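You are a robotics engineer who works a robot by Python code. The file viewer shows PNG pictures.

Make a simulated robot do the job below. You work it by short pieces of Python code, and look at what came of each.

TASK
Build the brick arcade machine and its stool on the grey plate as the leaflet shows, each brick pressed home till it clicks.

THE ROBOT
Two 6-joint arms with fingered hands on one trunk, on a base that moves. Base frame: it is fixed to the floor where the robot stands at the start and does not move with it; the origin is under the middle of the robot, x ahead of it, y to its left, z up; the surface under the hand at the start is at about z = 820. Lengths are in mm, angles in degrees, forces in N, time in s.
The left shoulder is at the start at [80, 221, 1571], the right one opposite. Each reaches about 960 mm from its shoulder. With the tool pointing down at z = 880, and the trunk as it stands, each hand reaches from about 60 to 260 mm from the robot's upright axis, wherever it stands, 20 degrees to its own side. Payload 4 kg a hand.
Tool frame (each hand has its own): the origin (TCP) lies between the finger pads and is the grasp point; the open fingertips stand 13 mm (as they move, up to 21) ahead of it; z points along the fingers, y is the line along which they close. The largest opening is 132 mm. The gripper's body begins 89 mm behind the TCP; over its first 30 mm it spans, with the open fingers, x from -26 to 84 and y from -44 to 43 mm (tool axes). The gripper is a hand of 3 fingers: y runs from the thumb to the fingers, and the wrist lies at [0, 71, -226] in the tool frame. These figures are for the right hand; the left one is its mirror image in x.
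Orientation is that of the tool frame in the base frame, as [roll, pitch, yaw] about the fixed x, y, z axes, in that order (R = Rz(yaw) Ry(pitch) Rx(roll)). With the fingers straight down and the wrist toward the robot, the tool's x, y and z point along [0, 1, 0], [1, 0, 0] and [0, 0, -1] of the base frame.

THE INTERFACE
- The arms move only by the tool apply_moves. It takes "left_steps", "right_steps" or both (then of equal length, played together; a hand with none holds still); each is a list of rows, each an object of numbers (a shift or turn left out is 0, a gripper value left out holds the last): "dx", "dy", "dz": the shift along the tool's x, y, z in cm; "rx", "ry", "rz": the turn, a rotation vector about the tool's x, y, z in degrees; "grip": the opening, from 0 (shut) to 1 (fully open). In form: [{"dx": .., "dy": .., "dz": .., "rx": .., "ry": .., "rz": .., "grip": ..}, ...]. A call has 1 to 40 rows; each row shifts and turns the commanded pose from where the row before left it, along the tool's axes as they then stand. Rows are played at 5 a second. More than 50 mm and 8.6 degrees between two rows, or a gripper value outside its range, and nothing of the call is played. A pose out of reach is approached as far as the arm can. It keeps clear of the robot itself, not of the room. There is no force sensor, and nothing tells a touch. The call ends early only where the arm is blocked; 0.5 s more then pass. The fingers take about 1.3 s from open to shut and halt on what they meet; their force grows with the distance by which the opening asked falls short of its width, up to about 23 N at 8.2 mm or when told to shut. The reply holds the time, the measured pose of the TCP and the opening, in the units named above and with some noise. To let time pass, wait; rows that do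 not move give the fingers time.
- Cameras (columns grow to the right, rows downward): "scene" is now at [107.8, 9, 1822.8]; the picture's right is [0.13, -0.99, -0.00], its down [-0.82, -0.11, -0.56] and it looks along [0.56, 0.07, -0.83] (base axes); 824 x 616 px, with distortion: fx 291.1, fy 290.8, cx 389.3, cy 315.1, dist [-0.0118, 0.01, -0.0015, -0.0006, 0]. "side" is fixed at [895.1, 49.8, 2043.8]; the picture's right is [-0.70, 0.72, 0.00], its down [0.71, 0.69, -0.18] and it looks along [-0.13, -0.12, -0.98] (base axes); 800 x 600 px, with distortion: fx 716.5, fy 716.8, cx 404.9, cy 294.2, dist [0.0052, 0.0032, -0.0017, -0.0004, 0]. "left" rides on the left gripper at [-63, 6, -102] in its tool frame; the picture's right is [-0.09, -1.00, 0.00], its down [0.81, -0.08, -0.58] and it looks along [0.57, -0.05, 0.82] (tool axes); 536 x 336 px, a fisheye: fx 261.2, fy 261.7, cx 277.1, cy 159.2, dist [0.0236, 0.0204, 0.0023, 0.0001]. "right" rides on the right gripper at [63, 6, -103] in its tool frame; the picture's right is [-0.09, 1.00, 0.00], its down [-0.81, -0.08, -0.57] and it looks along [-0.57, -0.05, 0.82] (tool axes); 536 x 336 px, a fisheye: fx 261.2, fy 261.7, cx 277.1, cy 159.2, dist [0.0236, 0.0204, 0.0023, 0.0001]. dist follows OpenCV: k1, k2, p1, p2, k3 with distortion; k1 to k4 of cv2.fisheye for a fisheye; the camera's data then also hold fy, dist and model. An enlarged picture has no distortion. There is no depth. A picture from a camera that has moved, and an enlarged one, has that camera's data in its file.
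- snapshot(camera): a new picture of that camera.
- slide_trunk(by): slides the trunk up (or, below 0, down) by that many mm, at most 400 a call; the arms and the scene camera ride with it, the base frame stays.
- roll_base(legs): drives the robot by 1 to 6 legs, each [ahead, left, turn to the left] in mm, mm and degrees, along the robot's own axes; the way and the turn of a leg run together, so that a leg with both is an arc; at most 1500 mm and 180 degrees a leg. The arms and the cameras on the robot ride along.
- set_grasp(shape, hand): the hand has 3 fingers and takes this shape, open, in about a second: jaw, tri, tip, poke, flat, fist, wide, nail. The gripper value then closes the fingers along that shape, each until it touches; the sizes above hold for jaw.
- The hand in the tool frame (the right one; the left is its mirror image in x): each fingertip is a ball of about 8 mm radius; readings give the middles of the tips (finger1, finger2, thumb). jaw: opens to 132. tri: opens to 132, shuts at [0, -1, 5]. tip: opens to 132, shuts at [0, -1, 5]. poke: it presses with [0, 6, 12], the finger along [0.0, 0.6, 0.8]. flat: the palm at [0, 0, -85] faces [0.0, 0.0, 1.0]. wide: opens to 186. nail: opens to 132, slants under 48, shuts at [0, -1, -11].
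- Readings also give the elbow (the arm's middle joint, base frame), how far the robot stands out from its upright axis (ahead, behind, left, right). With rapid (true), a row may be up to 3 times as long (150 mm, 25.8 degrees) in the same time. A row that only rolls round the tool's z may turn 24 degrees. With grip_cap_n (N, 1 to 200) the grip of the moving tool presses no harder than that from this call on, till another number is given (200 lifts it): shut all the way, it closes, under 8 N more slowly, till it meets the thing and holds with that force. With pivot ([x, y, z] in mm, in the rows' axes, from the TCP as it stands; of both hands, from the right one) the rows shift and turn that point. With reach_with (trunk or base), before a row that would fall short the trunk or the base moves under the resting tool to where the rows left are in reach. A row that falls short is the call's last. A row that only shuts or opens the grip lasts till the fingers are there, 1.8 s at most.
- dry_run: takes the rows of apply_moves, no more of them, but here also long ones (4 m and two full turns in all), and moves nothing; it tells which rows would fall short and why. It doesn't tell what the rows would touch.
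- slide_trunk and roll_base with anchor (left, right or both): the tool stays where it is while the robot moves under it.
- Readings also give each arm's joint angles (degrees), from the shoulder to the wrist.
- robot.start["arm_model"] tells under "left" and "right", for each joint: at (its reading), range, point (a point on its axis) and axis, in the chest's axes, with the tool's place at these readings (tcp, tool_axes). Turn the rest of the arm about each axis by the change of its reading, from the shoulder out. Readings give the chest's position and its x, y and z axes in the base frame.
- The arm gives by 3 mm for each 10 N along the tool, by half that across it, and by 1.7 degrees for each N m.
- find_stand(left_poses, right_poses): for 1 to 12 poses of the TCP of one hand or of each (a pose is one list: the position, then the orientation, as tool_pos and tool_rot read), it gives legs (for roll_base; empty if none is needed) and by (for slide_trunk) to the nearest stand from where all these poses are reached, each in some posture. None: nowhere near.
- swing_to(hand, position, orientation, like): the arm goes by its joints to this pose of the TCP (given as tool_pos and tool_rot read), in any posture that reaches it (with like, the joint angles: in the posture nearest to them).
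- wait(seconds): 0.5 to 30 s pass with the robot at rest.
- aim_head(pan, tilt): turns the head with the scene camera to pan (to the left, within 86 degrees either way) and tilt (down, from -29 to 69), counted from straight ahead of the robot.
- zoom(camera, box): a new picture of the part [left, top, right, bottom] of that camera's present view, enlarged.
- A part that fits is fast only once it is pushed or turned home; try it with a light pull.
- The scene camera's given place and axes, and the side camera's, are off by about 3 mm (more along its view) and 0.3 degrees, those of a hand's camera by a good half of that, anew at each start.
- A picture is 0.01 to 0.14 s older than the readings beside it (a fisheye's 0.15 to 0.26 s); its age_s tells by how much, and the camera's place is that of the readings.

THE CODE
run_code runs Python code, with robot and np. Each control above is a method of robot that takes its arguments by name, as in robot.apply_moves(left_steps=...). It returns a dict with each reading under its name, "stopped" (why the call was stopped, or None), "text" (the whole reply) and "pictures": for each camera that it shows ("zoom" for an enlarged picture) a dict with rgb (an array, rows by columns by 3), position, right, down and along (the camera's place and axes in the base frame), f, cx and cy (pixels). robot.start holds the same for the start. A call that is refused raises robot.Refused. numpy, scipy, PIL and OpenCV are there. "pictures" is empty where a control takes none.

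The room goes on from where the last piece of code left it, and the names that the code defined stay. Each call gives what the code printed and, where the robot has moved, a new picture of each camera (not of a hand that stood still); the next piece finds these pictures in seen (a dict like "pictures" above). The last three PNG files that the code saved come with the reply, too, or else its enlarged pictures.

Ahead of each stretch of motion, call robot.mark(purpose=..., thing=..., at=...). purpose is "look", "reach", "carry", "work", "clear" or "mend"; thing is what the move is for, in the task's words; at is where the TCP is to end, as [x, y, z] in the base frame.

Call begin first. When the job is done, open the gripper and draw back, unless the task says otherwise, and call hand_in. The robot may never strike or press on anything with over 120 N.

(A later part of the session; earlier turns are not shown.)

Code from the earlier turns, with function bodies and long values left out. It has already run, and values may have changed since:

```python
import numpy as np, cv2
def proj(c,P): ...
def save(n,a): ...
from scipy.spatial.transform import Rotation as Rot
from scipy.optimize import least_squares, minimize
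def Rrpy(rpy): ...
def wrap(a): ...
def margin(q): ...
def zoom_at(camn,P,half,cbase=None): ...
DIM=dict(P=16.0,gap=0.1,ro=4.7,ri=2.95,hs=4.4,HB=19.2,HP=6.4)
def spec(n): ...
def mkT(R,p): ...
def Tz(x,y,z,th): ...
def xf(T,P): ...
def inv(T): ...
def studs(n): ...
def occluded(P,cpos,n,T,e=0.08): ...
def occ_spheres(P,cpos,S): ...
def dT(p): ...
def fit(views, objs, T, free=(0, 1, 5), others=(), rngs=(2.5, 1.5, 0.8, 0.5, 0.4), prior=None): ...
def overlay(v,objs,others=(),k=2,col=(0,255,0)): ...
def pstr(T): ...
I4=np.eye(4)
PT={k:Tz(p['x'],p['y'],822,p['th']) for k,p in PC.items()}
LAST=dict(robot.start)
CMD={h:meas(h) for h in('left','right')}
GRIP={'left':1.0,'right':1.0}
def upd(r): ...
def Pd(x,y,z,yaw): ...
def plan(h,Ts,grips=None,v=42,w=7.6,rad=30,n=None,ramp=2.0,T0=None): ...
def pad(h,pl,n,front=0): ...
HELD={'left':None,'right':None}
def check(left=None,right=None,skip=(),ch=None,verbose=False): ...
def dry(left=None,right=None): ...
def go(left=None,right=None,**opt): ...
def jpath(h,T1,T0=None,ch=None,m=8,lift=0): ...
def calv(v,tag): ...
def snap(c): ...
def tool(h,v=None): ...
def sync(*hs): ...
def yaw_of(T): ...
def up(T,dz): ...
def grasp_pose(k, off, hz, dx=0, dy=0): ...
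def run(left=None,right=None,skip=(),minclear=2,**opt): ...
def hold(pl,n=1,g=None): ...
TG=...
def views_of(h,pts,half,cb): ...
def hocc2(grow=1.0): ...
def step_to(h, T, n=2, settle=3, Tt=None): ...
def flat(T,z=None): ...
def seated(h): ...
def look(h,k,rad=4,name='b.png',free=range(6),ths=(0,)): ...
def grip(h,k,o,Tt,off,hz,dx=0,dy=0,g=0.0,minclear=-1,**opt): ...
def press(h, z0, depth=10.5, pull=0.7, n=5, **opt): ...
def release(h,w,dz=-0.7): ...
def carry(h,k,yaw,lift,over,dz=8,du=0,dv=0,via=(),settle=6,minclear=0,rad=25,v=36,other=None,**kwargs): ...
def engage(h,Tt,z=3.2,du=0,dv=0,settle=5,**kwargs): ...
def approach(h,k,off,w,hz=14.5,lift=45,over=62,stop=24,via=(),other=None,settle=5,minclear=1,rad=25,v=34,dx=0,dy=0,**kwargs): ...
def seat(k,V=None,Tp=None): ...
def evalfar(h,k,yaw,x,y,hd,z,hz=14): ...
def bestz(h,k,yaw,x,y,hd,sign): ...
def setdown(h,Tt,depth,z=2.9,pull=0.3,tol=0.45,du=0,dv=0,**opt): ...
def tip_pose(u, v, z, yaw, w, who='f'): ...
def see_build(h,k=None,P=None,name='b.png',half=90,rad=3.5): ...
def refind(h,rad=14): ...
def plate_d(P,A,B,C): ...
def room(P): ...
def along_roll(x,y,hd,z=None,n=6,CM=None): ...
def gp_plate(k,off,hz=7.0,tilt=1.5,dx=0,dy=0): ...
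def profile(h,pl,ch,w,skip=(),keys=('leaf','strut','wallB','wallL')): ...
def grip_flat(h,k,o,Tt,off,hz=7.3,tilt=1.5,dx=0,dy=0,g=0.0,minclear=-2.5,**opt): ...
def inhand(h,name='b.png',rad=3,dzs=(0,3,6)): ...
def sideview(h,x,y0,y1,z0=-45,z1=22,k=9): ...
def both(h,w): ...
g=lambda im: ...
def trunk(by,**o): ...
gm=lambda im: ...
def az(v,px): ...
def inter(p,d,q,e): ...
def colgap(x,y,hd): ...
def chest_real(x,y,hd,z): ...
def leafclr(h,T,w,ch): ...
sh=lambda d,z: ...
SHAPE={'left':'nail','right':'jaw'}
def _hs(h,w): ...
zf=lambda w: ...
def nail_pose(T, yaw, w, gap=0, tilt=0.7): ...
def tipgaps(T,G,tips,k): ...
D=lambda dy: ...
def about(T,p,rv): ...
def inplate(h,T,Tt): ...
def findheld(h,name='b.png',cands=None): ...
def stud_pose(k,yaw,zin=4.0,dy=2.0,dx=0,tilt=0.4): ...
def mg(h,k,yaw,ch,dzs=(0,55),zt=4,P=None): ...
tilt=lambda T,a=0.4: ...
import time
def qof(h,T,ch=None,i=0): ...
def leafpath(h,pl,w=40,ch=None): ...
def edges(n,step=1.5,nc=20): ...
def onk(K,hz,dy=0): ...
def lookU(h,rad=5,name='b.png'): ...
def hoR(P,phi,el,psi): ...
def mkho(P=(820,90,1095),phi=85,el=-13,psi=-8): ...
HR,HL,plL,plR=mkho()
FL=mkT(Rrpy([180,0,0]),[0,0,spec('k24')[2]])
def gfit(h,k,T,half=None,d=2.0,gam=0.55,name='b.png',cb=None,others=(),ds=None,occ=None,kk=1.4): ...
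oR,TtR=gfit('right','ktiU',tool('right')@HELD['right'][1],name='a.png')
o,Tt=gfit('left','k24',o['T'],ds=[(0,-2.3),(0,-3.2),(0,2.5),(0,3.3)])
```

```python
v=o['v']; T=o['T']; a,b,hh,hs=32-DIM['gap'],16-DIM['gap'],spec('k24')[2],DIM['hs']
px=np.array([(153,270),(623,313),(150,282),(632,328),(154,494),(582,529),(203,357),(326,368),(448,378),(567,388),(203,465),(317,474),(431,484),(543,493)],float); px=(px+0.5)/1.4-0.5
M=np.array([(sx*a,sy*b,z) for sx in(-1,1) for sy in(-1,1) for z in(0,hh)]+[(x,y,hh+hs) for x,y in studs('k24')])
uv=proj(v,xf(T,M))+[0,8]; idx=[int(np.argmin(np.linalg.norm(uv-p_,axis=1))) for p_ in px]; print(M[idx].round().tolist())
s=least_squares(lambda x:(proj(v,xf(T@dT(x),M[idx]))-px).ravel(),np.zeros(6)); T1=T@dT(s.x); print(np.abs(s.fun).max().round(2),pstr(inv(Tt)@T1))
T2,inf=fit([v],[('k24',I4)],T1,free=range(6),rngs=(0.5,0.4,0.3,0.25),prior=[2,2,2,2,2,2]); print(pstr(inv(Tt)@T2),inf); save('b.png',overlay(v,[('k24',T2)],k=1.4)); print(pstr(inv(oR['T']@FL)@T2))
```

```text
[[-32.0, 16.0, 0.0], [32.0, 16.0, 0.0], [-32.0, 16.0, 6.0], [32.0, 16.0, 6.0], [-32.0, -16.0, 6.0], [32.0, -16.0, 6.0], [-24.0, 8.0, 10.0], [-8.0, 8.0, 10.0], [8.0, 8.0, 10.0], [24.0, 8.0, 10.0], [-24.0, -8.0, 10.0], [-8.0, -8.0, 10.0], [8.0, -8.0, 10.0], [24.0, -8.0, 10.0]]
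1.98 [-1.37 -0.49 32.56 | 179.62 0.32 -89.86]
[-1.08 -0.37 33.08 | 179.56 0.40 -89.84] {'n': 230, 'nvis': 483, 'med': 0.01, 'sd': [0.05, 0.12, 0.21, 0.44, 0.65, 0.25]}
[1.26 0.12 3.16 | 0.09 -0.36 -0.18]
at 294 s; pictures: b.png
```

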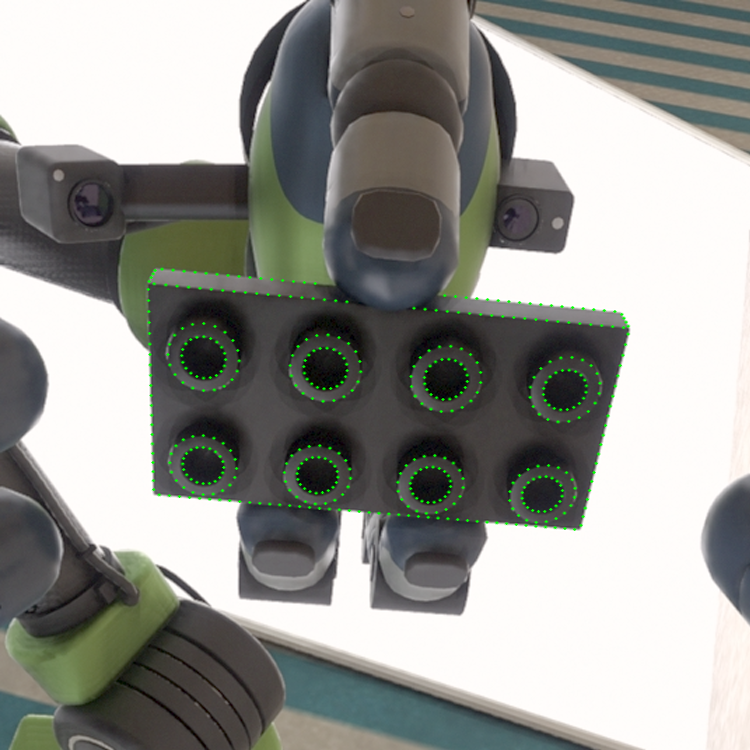

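```python
Gd=mkT(Rrpy([180,0,-90]),[0,-0.7,7.2]); CMD['left']=Tt; TLg=T2@inv(Gd); print(pstr(inv(Tt)@TLg))
PT.pop('k24',None)
robot.mark(purpose='reach',thing='black 2x4 plate',at=TLg[:3,3].round().tolist())
r=go(left=hold(plan('left',[TLg],v=9,ramp=1.5),4))
def tfit(h,k,T,name='b.png',gam=0.55,others=(),rngs=(0.9,0.6,0.5,0.4,0.3),starts=((0,0,0),)):
    cb=snap(h); Tt=tool(h,cb); c=xf(T,[0,0,spec(k)[2]/2]); half=max(44,1.25*cb['f']*(np.hypot(*spec(k)[:2])*8+3)/np.linalg.norm(c-cb['position']))
    v=calv(zoom_at(h,c,half,cb),h); v['rgb']=np.clip(255*(v['rgb']/255.)**gam,0,255).astype(np.uint8); v['occ']=hocc2(); out=[]
    im=cv2.GaussianBlur(v['rgb'].astype(np.float32).mean(2),(0,0),1.2); gx=cv2.Sobel(im,cv2.CV_32F,1,0)/8; gy=cv2.Sobel(im,cv2.CV_32F,0,1)/8; Pm,Tg,K=edges(k)
    def score(T):
        P=xf(T,Pm); vis=~occ_spheres(P,v['position'],v['occ'])&~occluded(P,v['position'],k,T); uv=proj(v,P[vis]); t2=proj(v,P[vis]+0.05*Tg[vis]@T[:3,:3].T)-uv; nr=np.c_[t2[:,1],-t2[:,0]]; nr/=np.linalg.norm(nr,axis=1,keepdims=True)+1e-9
        x=np.clip(uv[:,0].round().astype(int),0,im.shape[1]-1); y=np.clip(uv[:,1].round().astype(int),0,im.shape[0]-1); return float(np.sqrt(np.abs(gx[y,x]*nr[:,0]+gy[y,x]*nr[:,1])).mean())
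    for s in starts:
        T1,inf=fit([v],[(k,I4)],T@Tz(*s,0),free=range(6),rngs=rngs,others=others,prior=[3,3,3,2,2,3]); out.append((score(T1),T1,inf))
    out.sort(key=lambda a:-a[0])
    for s,T1,inf in out[:3]: print('  ',round(s,2),inf['n'],inf['nvis'],pstr(inv(Tt)@T1))
    s,T1,inf=out[0]; print(inplate(h,T1,Tt).tolist())
    if name: save(name,overlay(v,[(k,T1)],others,k=1.4))
    return dict(T=T1,v=v,inf=inf),Tt
S7=[(0,0,0),(1.5,0,0),(-1.5,0,0),(0,1.5,0),(0,-1.5,0),(0,0,2),(0,0,-2),(1.5,1.5,0),(-1.5,1.5,0),(1.5,-1.5,0),(-1.5,-1.5,0)]
o,Tt=tfit('left','k24',T2,starts=S7)
```

```text
[-1.13 0.38 25.89 | 0.40 0.44 0.17]
left t 296.3 at [821.2, 100.7, 1090.1] [-30.6, -74.6, 117.0] err [ 0.1 -1.   0.7] w 79.4 [[-12.5, 47.4, 5.7], [12.4, 46.9, 5.2], [-0.2, -49.1, 4.4]]
   3.48 265 484 [-0.87 0.98 7.08 | 179.90 -0.63 -89.33]
   2.44 328 467 [0.43 1.91 9.84 | 179.25 3.11 -90.74]
   2.23 342 483 [-0.85 -1.02 7.05 | 179.94 -0.01 -89.65]
[[-46.6, 11.1, 0.9], [-45.8, -13.8, 1.4], [50.0, -0.1, 3.2]]
at 296 s; pictures: scene, left, side, b.png
```

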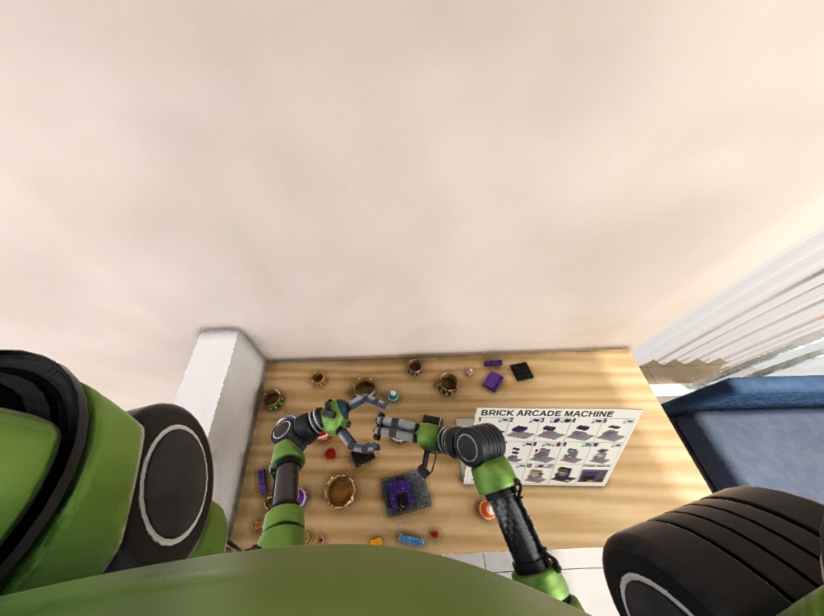

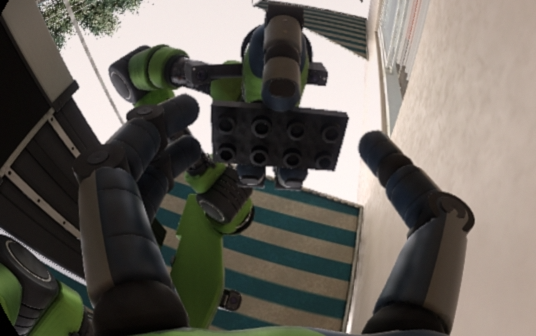

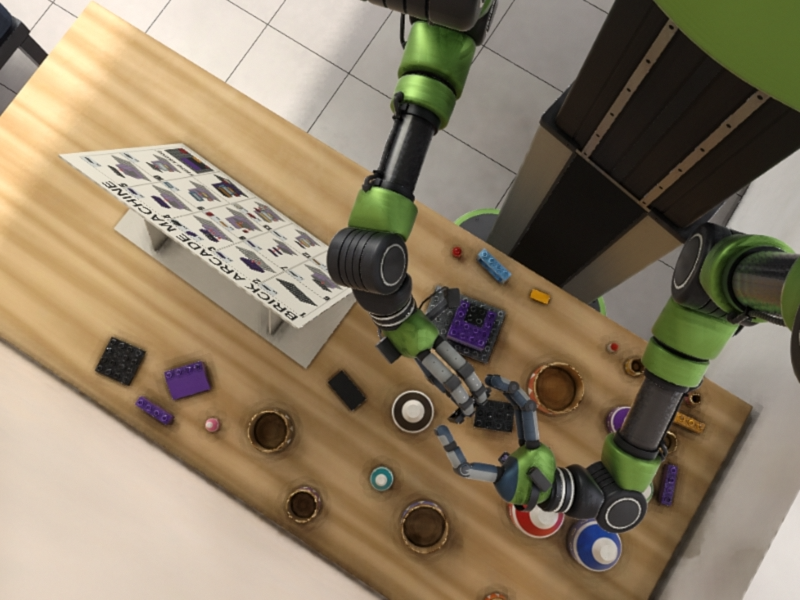

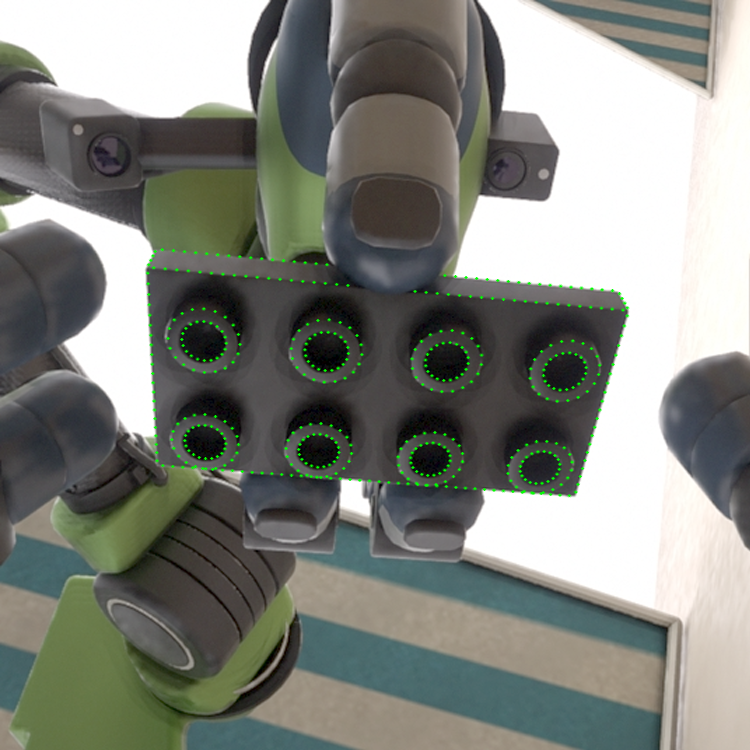

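```python
CMD['left']=Tt; tips=np.array([[-12,39,5.1],[12,39,5.1],[0,-41,4.2]])
best=None
for a_ in np.arange(-2,2.1,0.25):
    Gd=mkT(Rrpy([a_,0,0]),[0,0,0])@mkT(Rrpy([180,0,-90]),[0,-0.7,7.2]); z=xf(inv(Gd),tips)[:,2]; e=abs(z[0]-z[2])
    if best is None or e<best[0]: best=(e,a_,Gd,z)
print(best[1],best[3]); TLg=o['T']@inv(best[2]); print(pstr(inv(Tt)@TLg))
robot.mark(purpose='mend',thing='black 2x4 plate',at=TLg[:3,3].round().tolist())
r=go(left=[(TLg,72/132),(TLg,None),(TLg,None),(TLg,0.0),(TLg,None)],grip_cap_n=12)
o2,Tt=tfit('left','k24',o['T'],starts=S7)
```

```text
0.75 [2.61093116 2.61093116 2.46368641]
[-0.89 1.60 -0.13 | -1.38 0.10 0.67]
left t 298.3 at [820.4, 101.4, 1089.4] [-34.4, -74.2, 119.6] err [-0.2 -0.4  0.1] w 58.6 [[-12.8, 38.0, 4.7], [12.8, 37.6, 4.5], [-0.5, -38.1, 3.9]]
   2.33 309 429 [1.76 0.70 9.53 | 178.93 4.74 -91.14]
   2.26 287 457 [-1.36 1.32 3.56 | -178.60 3.58 -91.31]
   2.23 336 466 [0.22 -1.98 6.10 | 179.82 0.83 -89.98]
[[-36.5, 15.2, 8.2], [-36.6, -10.5, 7.9], [39.2, 1.4, 2.4]]
at 298 s; pictures: scene, left, side, b.png
```

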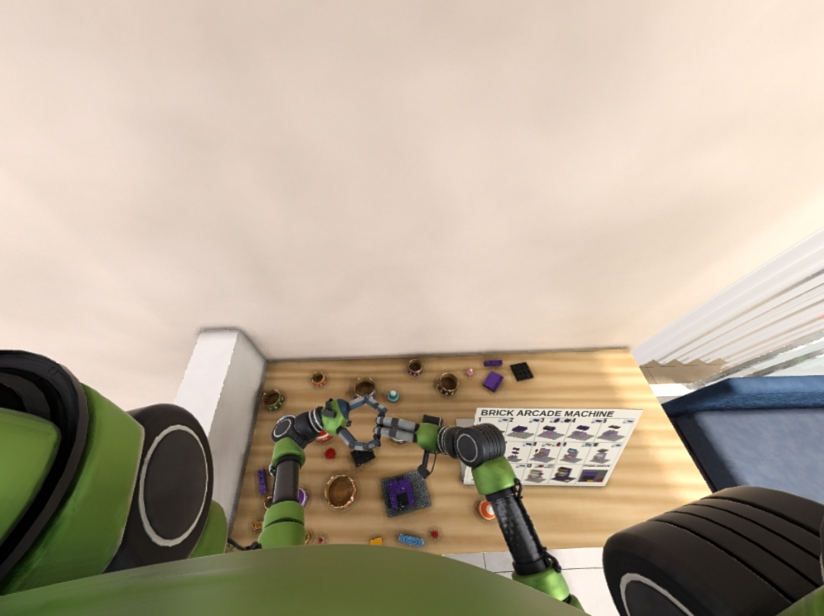

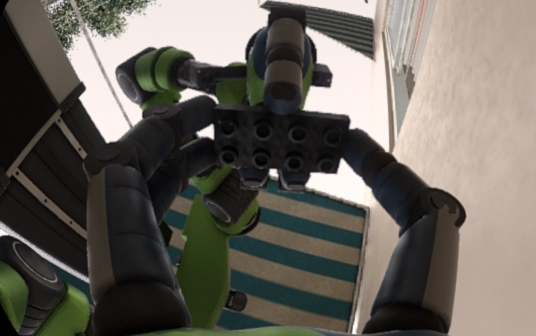

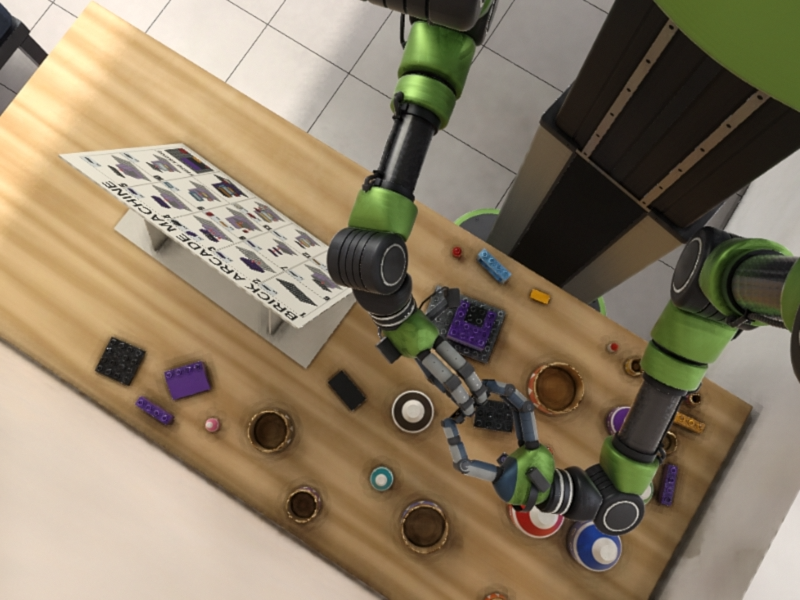

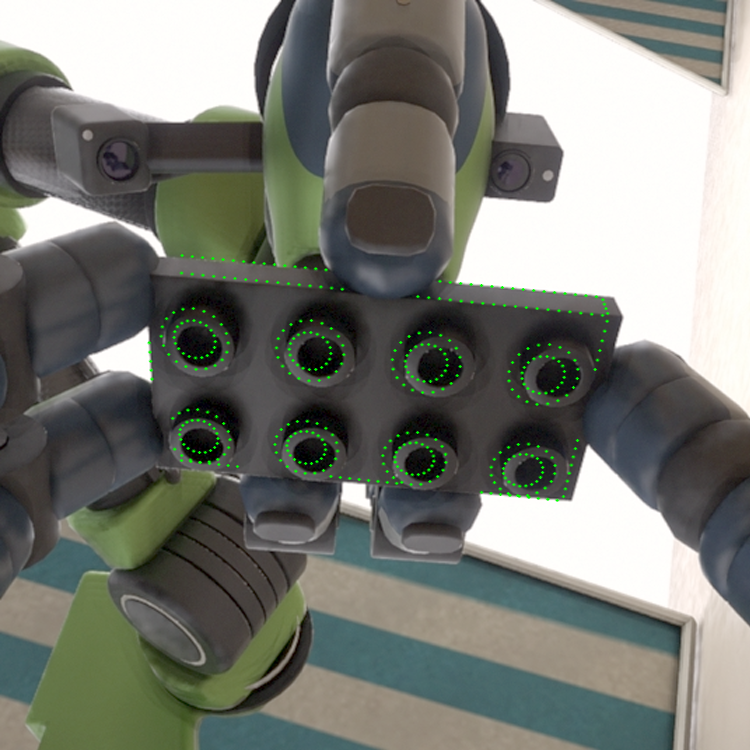

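```python
from scipy.optimize import minimize
from scipy.ndimage import map_coordinates
def dfit(v,k,T,others=(),rad=2.5,prior=(4,4,4,4,4,4),sig=(2.2,1.1),top=4,st=0.7,free=range(6)):
    g=v['rgb'].astype(np.float32); Pm,Tg,K=edges(k); P=xf(T,Pm); vis=~occ_spheres(P,v['position'],v.get('occ'))&~occluded(P,v['position'],k,T)
    for n2,T2 in others: vis&=~occluded(P,v['position'],n2,T2)
    Pm=Pm[vis]; Tg=Tg[vis]; uv=proj(v,P[vis]); t2=proj(v,P[vis]+0.05*Tg@T[:3,:3].T)-uv; nr=np.c_[t2[:,1],-t2[:,0]]; nr/=np.linalg.norm(nr,axis=1,keepdims=True)+1e-9; free=list(free)
    def mk(s):
        im=cv2.GaussianBlur(g,(0,0),s); gx=cv2.Sobel(im,cv2.CV_32F,1,0)/8*s; gy=cv2.Sobel(im,cv2.CV_32F,0,1)/8*s
        def f(x):
            p=np.zeros(6); p[free]=x; u=proj(v,xf(T@dT(p),Pm)).astype(np.float32); a=cv2.remap(gx,u[None,:,0],u[None,:,1],cv2.INTER_LINEAR)[0]; b=cv2.remap(gy,u[None,:,0],u[None,:,1],cv2.INTER_LINEAR)[0]
            return -np.sqrt(np.linalg.norm(a*nr[:,:1]+b*nr[:,1:],axis=1)+0.2).mean()+0.02*np.sum((p/np.array(prior))**2)
        return f
    F=[mk(s) for s in sig]; n=len(free); C=[]
    for a in np.arange(-rad,rad+.01,st):
        for b in np.arange(-rad,rad+.01,st):
            x=np.zeros(n); x[0]=a; x[1]=b; C.append((F[0](x),x))
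    C.sort(key=lambda c:c[0]); out=[]
    for _,x in C[:top]:
        for f,s in zip(F,(0.8,0.3)):
            for rep in range(2): r=minimize(f,x,method='Nelder-Mead',options=dict(initial_simplex=x+np.vstack([np.zeros(n),np.eye(n)*s]),xatol=0.02,fatol=1e-4,maxfev=900)); x=r.x
        out.append((r.fun,x))
    out.sort(key=lambda c:c[0]); p=np.zeros(6); p[free]=out[0][1]; return T@dT(p),[round(-o[0],2) for o in out]
def tfit(h,k,T,name='b.png',gam=0.55,others=(),cb=None,**kw_):
    cb=cb if cb is not None else snap(h); Tt=tool(h,cb); c=xf(T,[0,0,spec(k)[2]/2]); half=max(44,1.25*cb['f']*(np.hypot(*spec(k)[:2])*8+3)/np.linalg.norm(c-cb['position']))
    v=calv(zoom_at(h,c,half,cb),h); v['rgb']=np.clip(255*(v['rgb']/255.)**gam,0,255).astype(np.uint8); v['occ']=hocc2()
    T1,s=dfit(v,k,T,others,**kw_); print(k,s,'in tool',pstr(inv(Tt)@T1),'world',pstr(T1)); print(inplate(h,T1,Tt).tolist())
    if name: save(name,overlay(v,[(k,T1)],others,k=1.4))
    return dict(T=T1,v=v),Tt
t0=time.time(); o2,Tt=tfit('left','k24',o['T']); print(time.time()-t0)
```

```text
k24 [np.float64(4.89), np.float64(4.89), np.float64(4.89), np.float64(4.89)] in tool [0.30 -0.04 6.20 | 179.93 1.28 -90.20] world [819.75 94.99 1091.68 | -103.47 -8.34 -2.58]
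[[-38.0, 13.2, 2.4], [-37.6, -12.4, 2.5], [38.1, 0.7, 1.4]]
4.109184503555298
at 298 s; pictures: b.png
```

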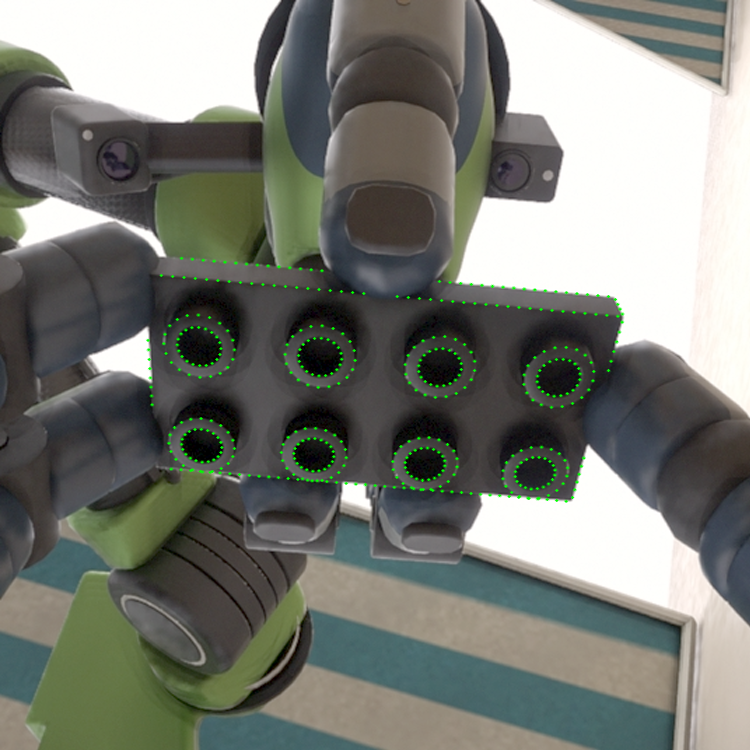

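```python
GL=inv(Tt)@o2['T']; sv=HELD['right']; HELD['right']=None
zc=LAST['chest position'][2]; x0,y0,h0=LAST['robot x, y, heading']; T=PT['p14R']
def ev(h,G,w,st,k):
    c2=chest_real(*st); q=qof(h,G,c2); q2=qof(h,up(G,30),c2)
    if q is None or q2 is None: return None
    lc=min(leafclr(h,G,w,c2)[0],leafclr(h,up(G,30),w,c2)[0]); c=check(**{h:[(G,w/132)]},skip=(k,),ch=c2)[h]
    return dict(m=round(min(margin(q),margin(q2),q[2])),leaf=lc,clear=c['clear'][:3],q=q.round().astype(int).tolist())
for off,w in((-90,76),(0,30),(-10,34),(-20,40)):
  for tl in(0,6,12):
    G=grasp_pose('p14R',off,13); 
    # lean the hand's top toward the robot
    Rl=Rot.from_rotvec(np.radians([0,-tl,0])).as_matrix(); G=mkT(Rl@G[:3,:3],G[:3,3])
    for dz in(0,-30,-60):
        print(off,tl,dz,ev('right',G,w,(x0,y0,h0,zc+dz),'p14R'))
HELD['right']=sv
```

```text
-90 0 0 None
-90 0 -30 {'m': 24, 'leaf': 77, 'clear': (-10.0, 'wallB', 'wrist'), 'q': [2, 35, 26, -46, -61, -79]}
-90 0 -60 {'m': 41, 'leaf': 49, 'clear': (-8.5, 'wallB', 'tab'), 'q': [2, 29, 43, -43, -68, -87]}
-90 6 0 None
-90 6 -30 {'m': 38, 'leaf': 58, 'clear': (4.2, 'wallB', 'tab'), 'q': [2, 27, 40, -47, -60, -78]}
-90 6 -60 {'m': 45, 'leaf': 28, 'clear': (4.2, 'wallB', 'tab'), 'q': [2, 23, 51, -44, -66, -85]}
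-90 12 0 {'m': 31, 'leaf': 66, 'clear': (12.5, 'k44', 'fing'), 'q': [2, 27, 33, -53, -52, -66]}
-90 12 -30 {'m': 45, 'leaf': 39, 'clear': (12.5, 'k44', 'fing'), 'q': [2, 22, 47, -48, -58, -75]}
-90 12 -60 {'m': 48, 'leaf': 15, 'clear': (12.5, 'k44', 'fing'), 'q': [2, 19, 57, -45, -62, -81]}
0 0 0 {'m': 31, 'leaf': 55, 'clear': (-18.1, 'wallB', 'fing'), 'q': [12, 25, 38, 32, -28, 134]}
0 0 -30 {'m': 26, 'leaf': 34, 'clear': (-18.1, 'wallB', 'fing'), 'q': [12, 21, 50, 25, -36, 141]}
0 0 -60 {'m': 23, 'leaf': 14, 'clear': (-18.1, 'wallB', 'fing'), 'q': [12, 18, 59, 22, -42, 146]}
0 6 0 {'m': 37, 'leaf': 30, 'clear': (-13.4, 'wallB', 'fing'), 'q': [13, 21, 43, 39, -25, 126]}
0 6 -30 {'m': 31, 'leaf': 12, 'clear': (-13.4, 'wallB', 'fing'), 'q': [13, 17, 55, 31, -31, 135]}
0 6 -60 {'m': 27, 'leaf': -4, 'clear': (-13.4, 'wallB', 'fing'), 'q': [13, 15, 63, 27, -37, 141]}
0 12 0 {'m': 45, 'leaf': 7, 'clear': (-8.9, 'slope', 'fing'), 'q': [13, 17, 47, 52, -21, 113]}
0 12 -30 {'m': 38, 'leaf': -8, 'clear': (-8.9, 'slope', 'fing'), 'q': [13, 14, 57, 40, -26, 126]}
0 12 -60 {'m': 33, 'leaf': -19, 'clear': (-19.4, 'leaf', 'fore'), 'q': [13, 11, 66, 33, -31, 134]}
-10 0 0 {'m': 12, 'leaf': 53, 'clear': (-19.0, 'wallB', 'fing'), 'q': [11, 24, 39, 18, -25, 155]}
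-10 0 -30 {'m': 10, 'leaf': 32, 'clear': (-19.0, 'wallB', 'fing'), 'q': [11, 20, 51, 14, -32, 160]}
-10 0 -60 {'m': 8, 'leaf': 12, 'clear': (-19.0, 'wallB', 'fing'), 'q': [11, 18, 60, 12, -39, 162]}
-10 6 0 {'m': 17, 'leaf': 29, 'clear': (-14.2, 'wallB', 'fing'), 'q': [11, 20, 45, 24, -20, 149]}
-10 6 -30 {'m': 13, 'leaf': 11, 'clear': (-14.2, 'wallB', 'fing'), 'q': [11, 16, 56, 18, -27, 155]}
-10 6 -60 {'m': 11, 'leaf': -5, 'clear': (-14.2, 'wallB', 'fing'), 'q': [11, 14, 64, 15, -33, 159]}
-10 12 0 {'m': 24, 'leaf': 6, 'clear': (-9.0, 'slope', 'fing'), 'q': [12, 16, 48, 37, -15, 136]}
-10 12 -30 {'m': 18, 'leaf': -9, 'clear': (-9.0, 'slope', 'fing'), 'q': [12, 13, 58, 26, -21, 148]}
-10 12 -60 {'m': 15, 'leaf': -20, 'clear': (-20.4, 'leaf', 'fore'), 'q': [12, 11, 67, 21, -27, 154]}
-20 0 0 {'m': -7, 'leaf': 53, 'clear': (-19.0, 'wallB', 'fing'), 'q': [9, 24, 40, -1, -23, -179]}
-20 0 -30 {'m': -7, 'leaf': 32, 'clear': (-19.0, 'wallB', 'fing'), 'q': [9, 20, 52, 0, -31, -179]}
-20 0 -60 {'m': -8, 'leaf': 12, 'clear': (-19.0, 'wallB', 'fing'), 'q': [9, 17, 61, 0, -38, -179]}
-20 6 0 {'m': -7, 'leaf': 30, 'clear': (-14.3, 'wallB', 'fing'), 'q': [10, 19, 45, 2, -18, 179]}
-20 6 -30 {'m': -8, 'leaf': 11, 'clear': (-14.3, 'wallB', 'fing'), 'q': [10, 16, 56, 1, -26, 179]}
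-20 6 -60 {'m': -8, 'leaf': -5, 'clear': (-14.3, 'wallB', 'fing'), 'q': [10, 14, 65, 1, -32, 180]}
-20 12 0 {'m': -5, 'leaf': 7, 'clear': (-9.0, 'wallB', 'fing'), 'q': [10, 16, 48, 7, -12, 174]}
-20 12 -30 {'m': -6, 'leaf': -8, 'clear': (-9.0, 'wallB', 'fing'), 'q': [10, 13, 59, 5, -19, 177]}
-20 12 -60 {'m': -6, 'leaf': -20, 'clear': (-19.7, 'leaf', 'fore'), 'q': [10, 10, 67, 4, -25, 178]}
at 298 s; pictures: none, as the robot has not moved
```

```python
HELD['left']=('k24',GL); HELD['right']=None; CMD['left']=Tt
def lean(G,deg,axis):  # turn about a base-frame axis through the tips' middle
    p=xf(G,[0,0,4.6]); R=Rot.from_rotvec(np.radians(deg)*np.array(axis,float)/np.linalg.norm(axis)).as_matrix(); return mkT(R@G[:3,:3],p+R@(G[:3,3]-p))
ax=PT['p14R'][:3,0]
c3=chest_real(400,30,2,zc)
for tl in(8,10,12):
    G=lean(grasp_pose('p14R',-90,12.5),tl,ax); print(tl,pstr(G),ev('right',G,76,(x0,y0,h0,zc),'p14R'))
    Gb=inv(G)@PT['p14R']
    for st in[(400,30,2),(380,45,0),(360,45,0),(400,60,0),(400,60,-6)]:
        c3=chest_real(*st,zc); Pp=[PT['plate']@Tz(*TG['p14R'][:3],t)@inv(Gb) for t in(0,180)]; Pp=min(Pp,key=lambda T:abs(wrap(yaw_of(T)+157))); print('   ',st,[qof('right',up(Pp,d),c3).round().astype(int).tolist() for d in(0,50)], mg('left','k24',-157,c3),mg('left','k34',-157,c3))
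```

```text
8 [1169.60 -258.83 839.05 | 180.00 8.00 -167.82] {'m': 24, 'leaf': 80, 'clear': (9.5, 'wallB', 'tab'), 'q': [3, 32, 26, -51, -52, -69]}
    (400, 30, 2) [[-54, -8, 89, -37, -98, -54], [-54, -9, 99, -38, -105, -59]] (30, 1) (21, 1)
    (380, 45, 0) [[-51, -7, 88, -39, -95, -58], [-51, -8, 98, -39, -102, -63]] (30, 1) (21, 1)
    (360, 45, 0) [[-48, -5, 86, -39, -94, -60], [-48, -6, 96, -40, -100, -65]] (32, 1) (24, 1)
    (400, 60, 0) [[-52, -10, 91, -38, -96, -57], [-52, -12, 101, -39, -102, -62]] (24, 1) (15, 1)
    (400, 60, -6) [[-55, -7, 89, -39, -94, -59], [-55, -9, 98, -40, -101, -64]] (22, 1) (11, 1)
10 [1169.45 -258.87 839.03 | 180.00 10.00 -167.82] {'m': 29, 'leaf': 73, 'clear': (11.4, 'k44', 'fing'), 'q': [3, 29, 31, -50, -51, -70]}
    (400, 30, 2) [[-55, -8, 90, -38, -97, -52], [-55, -10, 99, -39, -104, -57]] (30, 1) (21, 1)
    (380, 45, 0) [[-51, -8, 89, -39, -94, -56], [-52, -9, 99, -40, -101, -61]] (30, 1) (21, 1)
    (360, 45, 0) [[-49, -6, 87, -40, -93, -58], [-49, -7, 97, -40, -99, -64]] (32, 1) (24, 1)
    (400, 60, 0) [[-53, -11, 92, -39, -95, -55], [-53, -13, 102, -40, -101, -60]] (24, 1) (15, 1)
    (400, 60, -6) [[-56, -8, 89, -40, -93, -57], [-56, -10, 99, -40, -100, -63]] (22, 1) (11, 1)
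12 [1169.30 -258.90 839.00 | 180.00 12.00 -167.82] {'m': 32, 'leaf': 65, 'clear': (11.4, 'k44', 'fing'), 'q': [3, 26, 34, -50, -51, -70]}
    (400, 30, 2) [[-56, -9, 90, -39, -96, -50], [-56, -11, 100, -40, -103, -55]] (30, 1) (21, 1)
    (380, 45, 0) [[-52, -9, 89, -40, -93, -54], [-52, -10, 99, -41, -100, -60]] (30, 1) (21, 1)
    (360, 45, 0) [[-49, -7, 88, -41, -91, -56], [-49, -8, 98, -41, -98, -62]] (32, 1) (24, 1)
    (400, 60, 0) [[-53, -12, 93, -40, -94, -53], [-53, -14, 102, -40, -100, -58]] (24, 1) (15, 1)
    (400, 60, -6) [[-57, -9, 90, -40, -92, -55], [-57, -11, 100, -41, -98, -61]] (22, 1) (11, 1)
at 298 s; pictures: none, as the robot has not moved
```

```python
sync('right'); Gp14=lean(grasp_pose('p14R',-90,12.5),9,ax); C=CMD['right']; g0=GRIP['right']; GRIP['right']=50/132
B=C@mkT(np.eye(3),[0,0,-38]); M=Pd(1045,-50,1000,-172)
WR=[B]+jpath('right',M,T0=B,m=5,lift=25)+[lean(Pd(1125,-185,935,-169),6,ax),up(Gp14,55),up(Gp14,24)]
plR=plan('right',WR,[None]*(len(WR)-3)+[70/132,78/132,None],rad=[15]+[40]*(len(WR)-3)+[25],v=34,w=7,ramp=2.5); GRIP['right']=g0
plR=[(C,50/132),(C,None)]+plR
LW=Pd(850,140,985,-157)
plL=plan('left',jpath('left',LW,m=6,lift=10),rad=40,v=30,w=6.5,ramp=3); print(len(plL),len(plR))
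plL=pad('left',plL,len(plR),front=7)
print(check(plL,plR),dry(plL,plR)); print(leafpath('right',plR,w=50)); print([T[:3,3].round().tolist() for T,_ in plL[::3]]); print([T[:3,3].round().tolist() for T,_ in plR[::3]]); print([qof('left',T).round().astype(int).tolist() for T,_ in plL[::3]])
print([check(plL[i:i+1],plR[i:i+1])['arms'] for i in range(len(plR))]); save('b.png',np.zeros((8,8,3)))
```

```text
21 26
{'left': {'n': 28, 'clear': (55.5, 'doll5', 'wrist', 0), 'margin': (20, 0), 'jump': 4, 'q': [-15, -26, 120, 33, -70, 122]}, 'right': {'n': 26, 'clear': (9.9, 'leaf', 'palm', 8), 'margin': (8, 15), 'jump': 8, 'q': [3, 24, 43, -45, -58, -78]}, 'arms': 9} ['every row is in reach']
([93, 93, 91, 84, 68, 50, 34, 20, 10, 10, 21, 39, 44, 53, 68, 80, 76, 78, 89, 85, 80, 78, 77, 76, 75, 75], 8)
[[820.0, 101.0, 1090.0], [820.0, 101.0, 1090.0], [820.0, 101.0, 1090.0], [812.0, 88.0, 1075.0], [798.0, 70.0, 1044.0], [789.0, 71.0, 1014.0], [792.0, 85.0, 991.0], [807.0, 106.0, 978.0], [834.0, 129.0, 980.0], [850.0, 140.0, 985.0]]
[[819.0, 90.0, 1093.0], [817.0, 65.0, 1098.0], [853.0, 35.0, 1046.0], [909.0, 6.0, 1003.0], [975.0, -25.0, 986.0], [1044.0, -57.0, 994.0], [1094.0, -133.0, 960.0], [1139.0, -209.0, 922.0], [1170.0, -259.0, 870.0]]
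[[22, -24, 86, 109, -87, 152], [22, -24, 86, 109, -87, 152], [22, -24, 86, 109, -87, 152], [20, -24, 89, 103, -87, 150], [13, -25, 96, 90, -84, 145], [7, -25, 102, 77, -81, 140], [0, -26, 108, 64, -78, 135], [-6, -26, 113, 52, -76, 130], [-12, -26, 118, 40, -72, 125], [-15, -26, 120, 33, -70, 122]]
[9, -1, 11, 24, 28, 18, 27, 42, 47, 52, 66, 83, 97, 114, 134, 159, 184, 198, 211, 226, 236, 246, 247, 248, 246, 244]
at 298 s; pictures: scene, side, b.png
```

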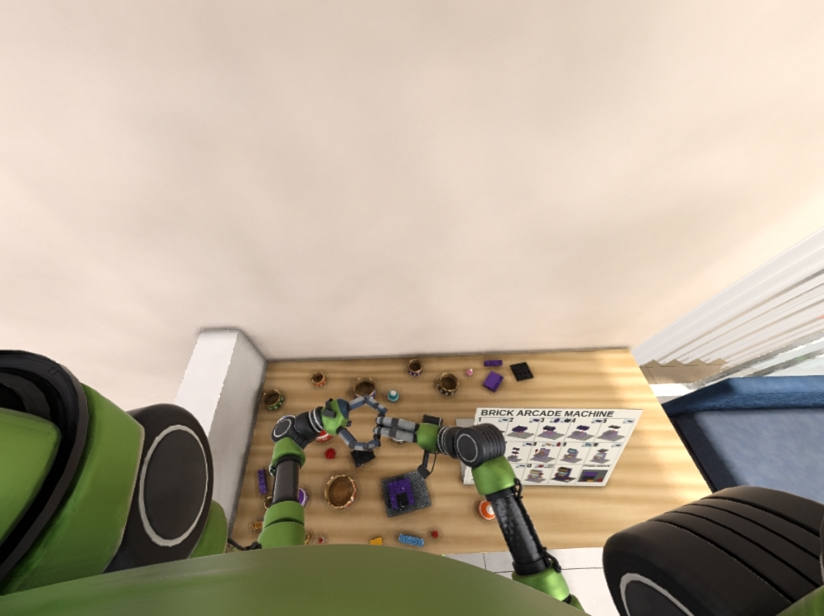

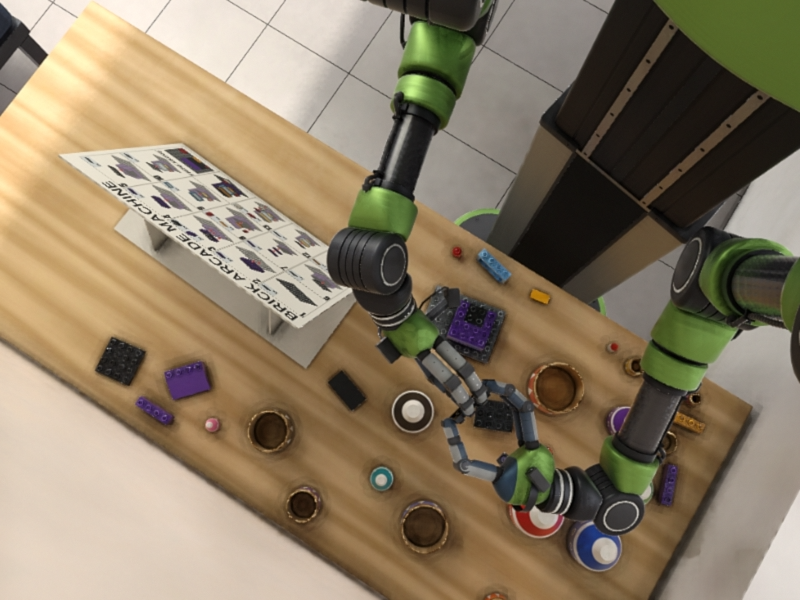

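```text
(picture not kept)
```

```python
g0=GRIP['right']; GRIP['right']=50/132; M=Pd(1045,-42,1000,-174)
WR=jpath('right',M,T0=C,m=6,lift=35)+[lean(Pd(1125,-185,935,-169),6,ax),up(Gp14,55),up(Gp14,24)]
plR=plan('right',WR,[None]*(len(WR)-3)+[70/132,78/132,None],rad=[40]*(len(WR)-2)+[25],v=34,w=7,ramp=2.5); GRIP['right']=g0
plR=[(C,50/132)]+[(C,None)]*4+plR
LW=Pd(840,150,985,-157); BL_=CMD['left']@mkT(np.eye(3),[0,0,-48])
plL=plan('left',[BL_]+jpath('left',LW,T0=BL_,m=6,lift=25),rad=[20]+[40]*5,v=24,w=6.0,ramp=2.5); print(len(plL),len(plR))
plL=pad('left',plL,len(plR),front=2)
print(check(plL,plR),dry(plL,plR)); print(leafpath('right',plR,w=50)); print([T[:3,3].round().tolist() for T,_ in plL[::3]]); print([T[:3,3].round().tolist() for T,_ in plR[::3]])
print([check(plL[i:i+1],[(plR[i][0],50/132)])['arms'] for i in range(len(plR))]); save('b.png',np.zeros((8,8,3)))
```

```text
24 28
{'left': {'n': 28, 'clear': (50.4, 'doll4', 'wrist', 4), 'margin': (19, 3), 'jump': 5, 'q': [-13, -28, 121, 34, -71, 119]}, 'right': {'n': 28, 'clear': (11.8, 'wallB', 'tab', 26), 'margin': (7, 16), 'jump': 8, 'q': [3, 24, 43, -45, -58, -78]}, 'arms': -4} ['every row is in reach']
([93, 93, 93, 93, 93, 90, 82, 69, 60, 52, 46, 47, 53, 65, 70, 75, 84, 90, 80, 80, 90, 85, 80, 78, 77, 76, 75, 75], 7)
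[[820.0, 101.0, 1090.0], [822.0, 119.0, 1086.0], [816.0, 126.0, 1065.0], [803.0, 105.0, 1043.0], [794.0, 100.0, 1020.0], [792.0, 107.0, 1000.0], [800.0, 121.0, 986.0], [818.0, 136.0, 982.0], [838.0, 149.0, 985.0], [840.0, 150.0, 985.0]]
[[819.0, 90.0, 1093.0], [819.0, 90.0, 1093.0], [831.0, 86.0, 1078.0], [880.0, 63.0, 1030.0], [941.0, 26.0, 1000.0], [1006.0, -17.0, 992.0], [1065.0, -77.0, 984.0], [1109.0, -157.0, 948.0], [1154.0, -234.0, 908.0], [1170.0, -259.0, 863.0]]
[9, 9, 10, 18, 35, 34, 21, 6, -4, 4, 24, 41, 58, 78, 100, 123, 146, 163, 179, 196, 213, 225, 232, 238, 241, 246, 249, 250]
at 298 s; pictures: scene, side, b.png
```

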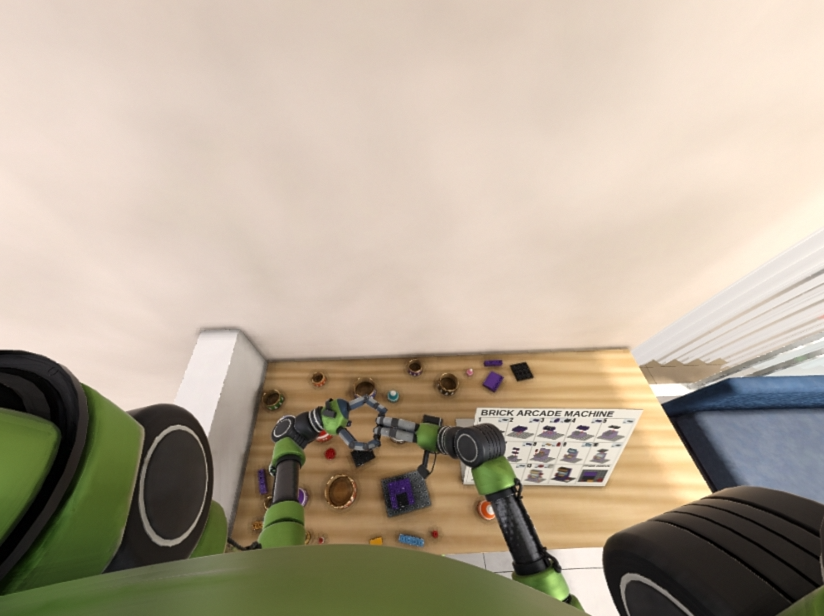

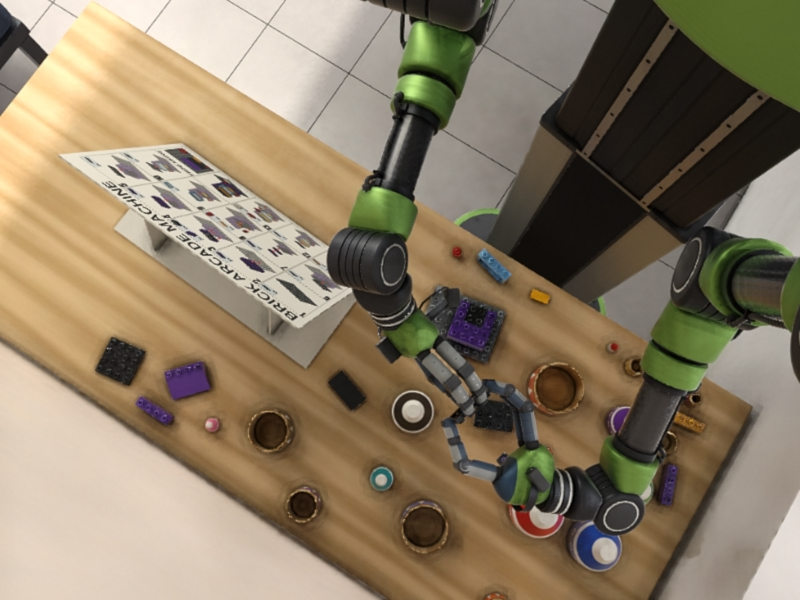

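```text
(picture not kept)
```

```python
BL_=CMD['left']@mkT(np.eye(3),[0,0,-58])
plL=pad('left',hold(plan('left',[BL_],n=5,ramp=2),4),0,front=2)+plan('left',jpath('left',LW,T0=BL_,m=6,lift=25),rad=40,v=26,w=6.5,ramp=3,T0=BL_)
n=len(plR)+5; plL=pad('left',plL,n); plR2=pad('right',plR,n); print(len(plL),len(plR2))
A=[check(plL[i:i+1],[(plR2[i][0],50/132)])['arms'] for i in range(n)]; print(A); d=dry(plL,plR2); c=check(plL,plR2); print(c,d)
assert min(A[4:])>25 and d==['every row is in reach'] and len(plL)==len(plR2)
robot.mark(purpose='reach',thing='purple 1x4 brick',at=Gp14[:3,3].round().tolist())
r=go(left=plL,right=plR2)
o2,Tt=tfit('left','k24',tool('left')@GL,name='a.png')
o,Tt2=look('right','p14R',rad=5); print(inplate('right',o['T'],Tt2).tolist())
```

```text
33 33
[9, 9, 10, 19, 35, 47, 44, 36, 40, 56, 71, 81, 91, 103, 119, 135, 150, 175, 190, 205, 222, 238, 251, 260, 266, 274, 269, 263, 257, 253, 250, 250, 250]
{'left': {'n': 33, 'clear': (40.5, 'doll4', 'wrist', 6), 'margin': (16, 6), 'jump': 5, 'q': [-13, -28, 121, 34, -71, 119]}, 'right': {'n': 33, 'clear': (11.8, 'wallB', 'tab', 26), 'margin': (7, 16), 'jump': 8, 'q': [3, 24, 43, -45, -58, -78]}, 'arms': 9} ['every row is in reach']
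left t 305.9 at [838.5, 150.8, 983.3] [179.9, -0.2, -157.3] err [-1.5  0.8 -1.7] w 58.6 [[-12.8, 38.0, 4.7], [12.8, 37.6, 4.5], [-0.5, -38.1, 3.9]]
right t 305.9 at [1167.8, -257.2, 864.6] [179.8, 8.9, -168.0] err [-1.7  1.7  1.6] w 76.4 [[12.9, 46.8, 4.9], [-12.4, 46.8, 5.6], [0.1, -47.9, 4.4]]
k24 [np.float64(4.85), np.float64(4.85), np.float64(4.85), np.float64(4.85)] in tool [0.33 -0.13 6.53 | 179.92 1.61 -90.19] world [839.64 150.46 977.57 | -0.17 -1.68 -66.92]
[[-38.0, 13.3, 2.9], [-37.7, -12.3, 3.1], [38.0, 0.7, 1.6]]
p14R [1171.50 -258.49 821.06 | 0.09 0.28 -77.75] was [1170.36 -259.28 822.00 | 0.00 0.00 -77.82] s 7.4 336 337 0.01 | in tool [4.54 -2.30 42.59 | 171.22 -0.11 -90.27]
[[-49.2, -13.8, 35.9], [-49.1, 11.3, 39.1], [45.5, -1.7, 38.5]]
at 306 s; pictures: scene, right, left, side, a.png, b.png
```

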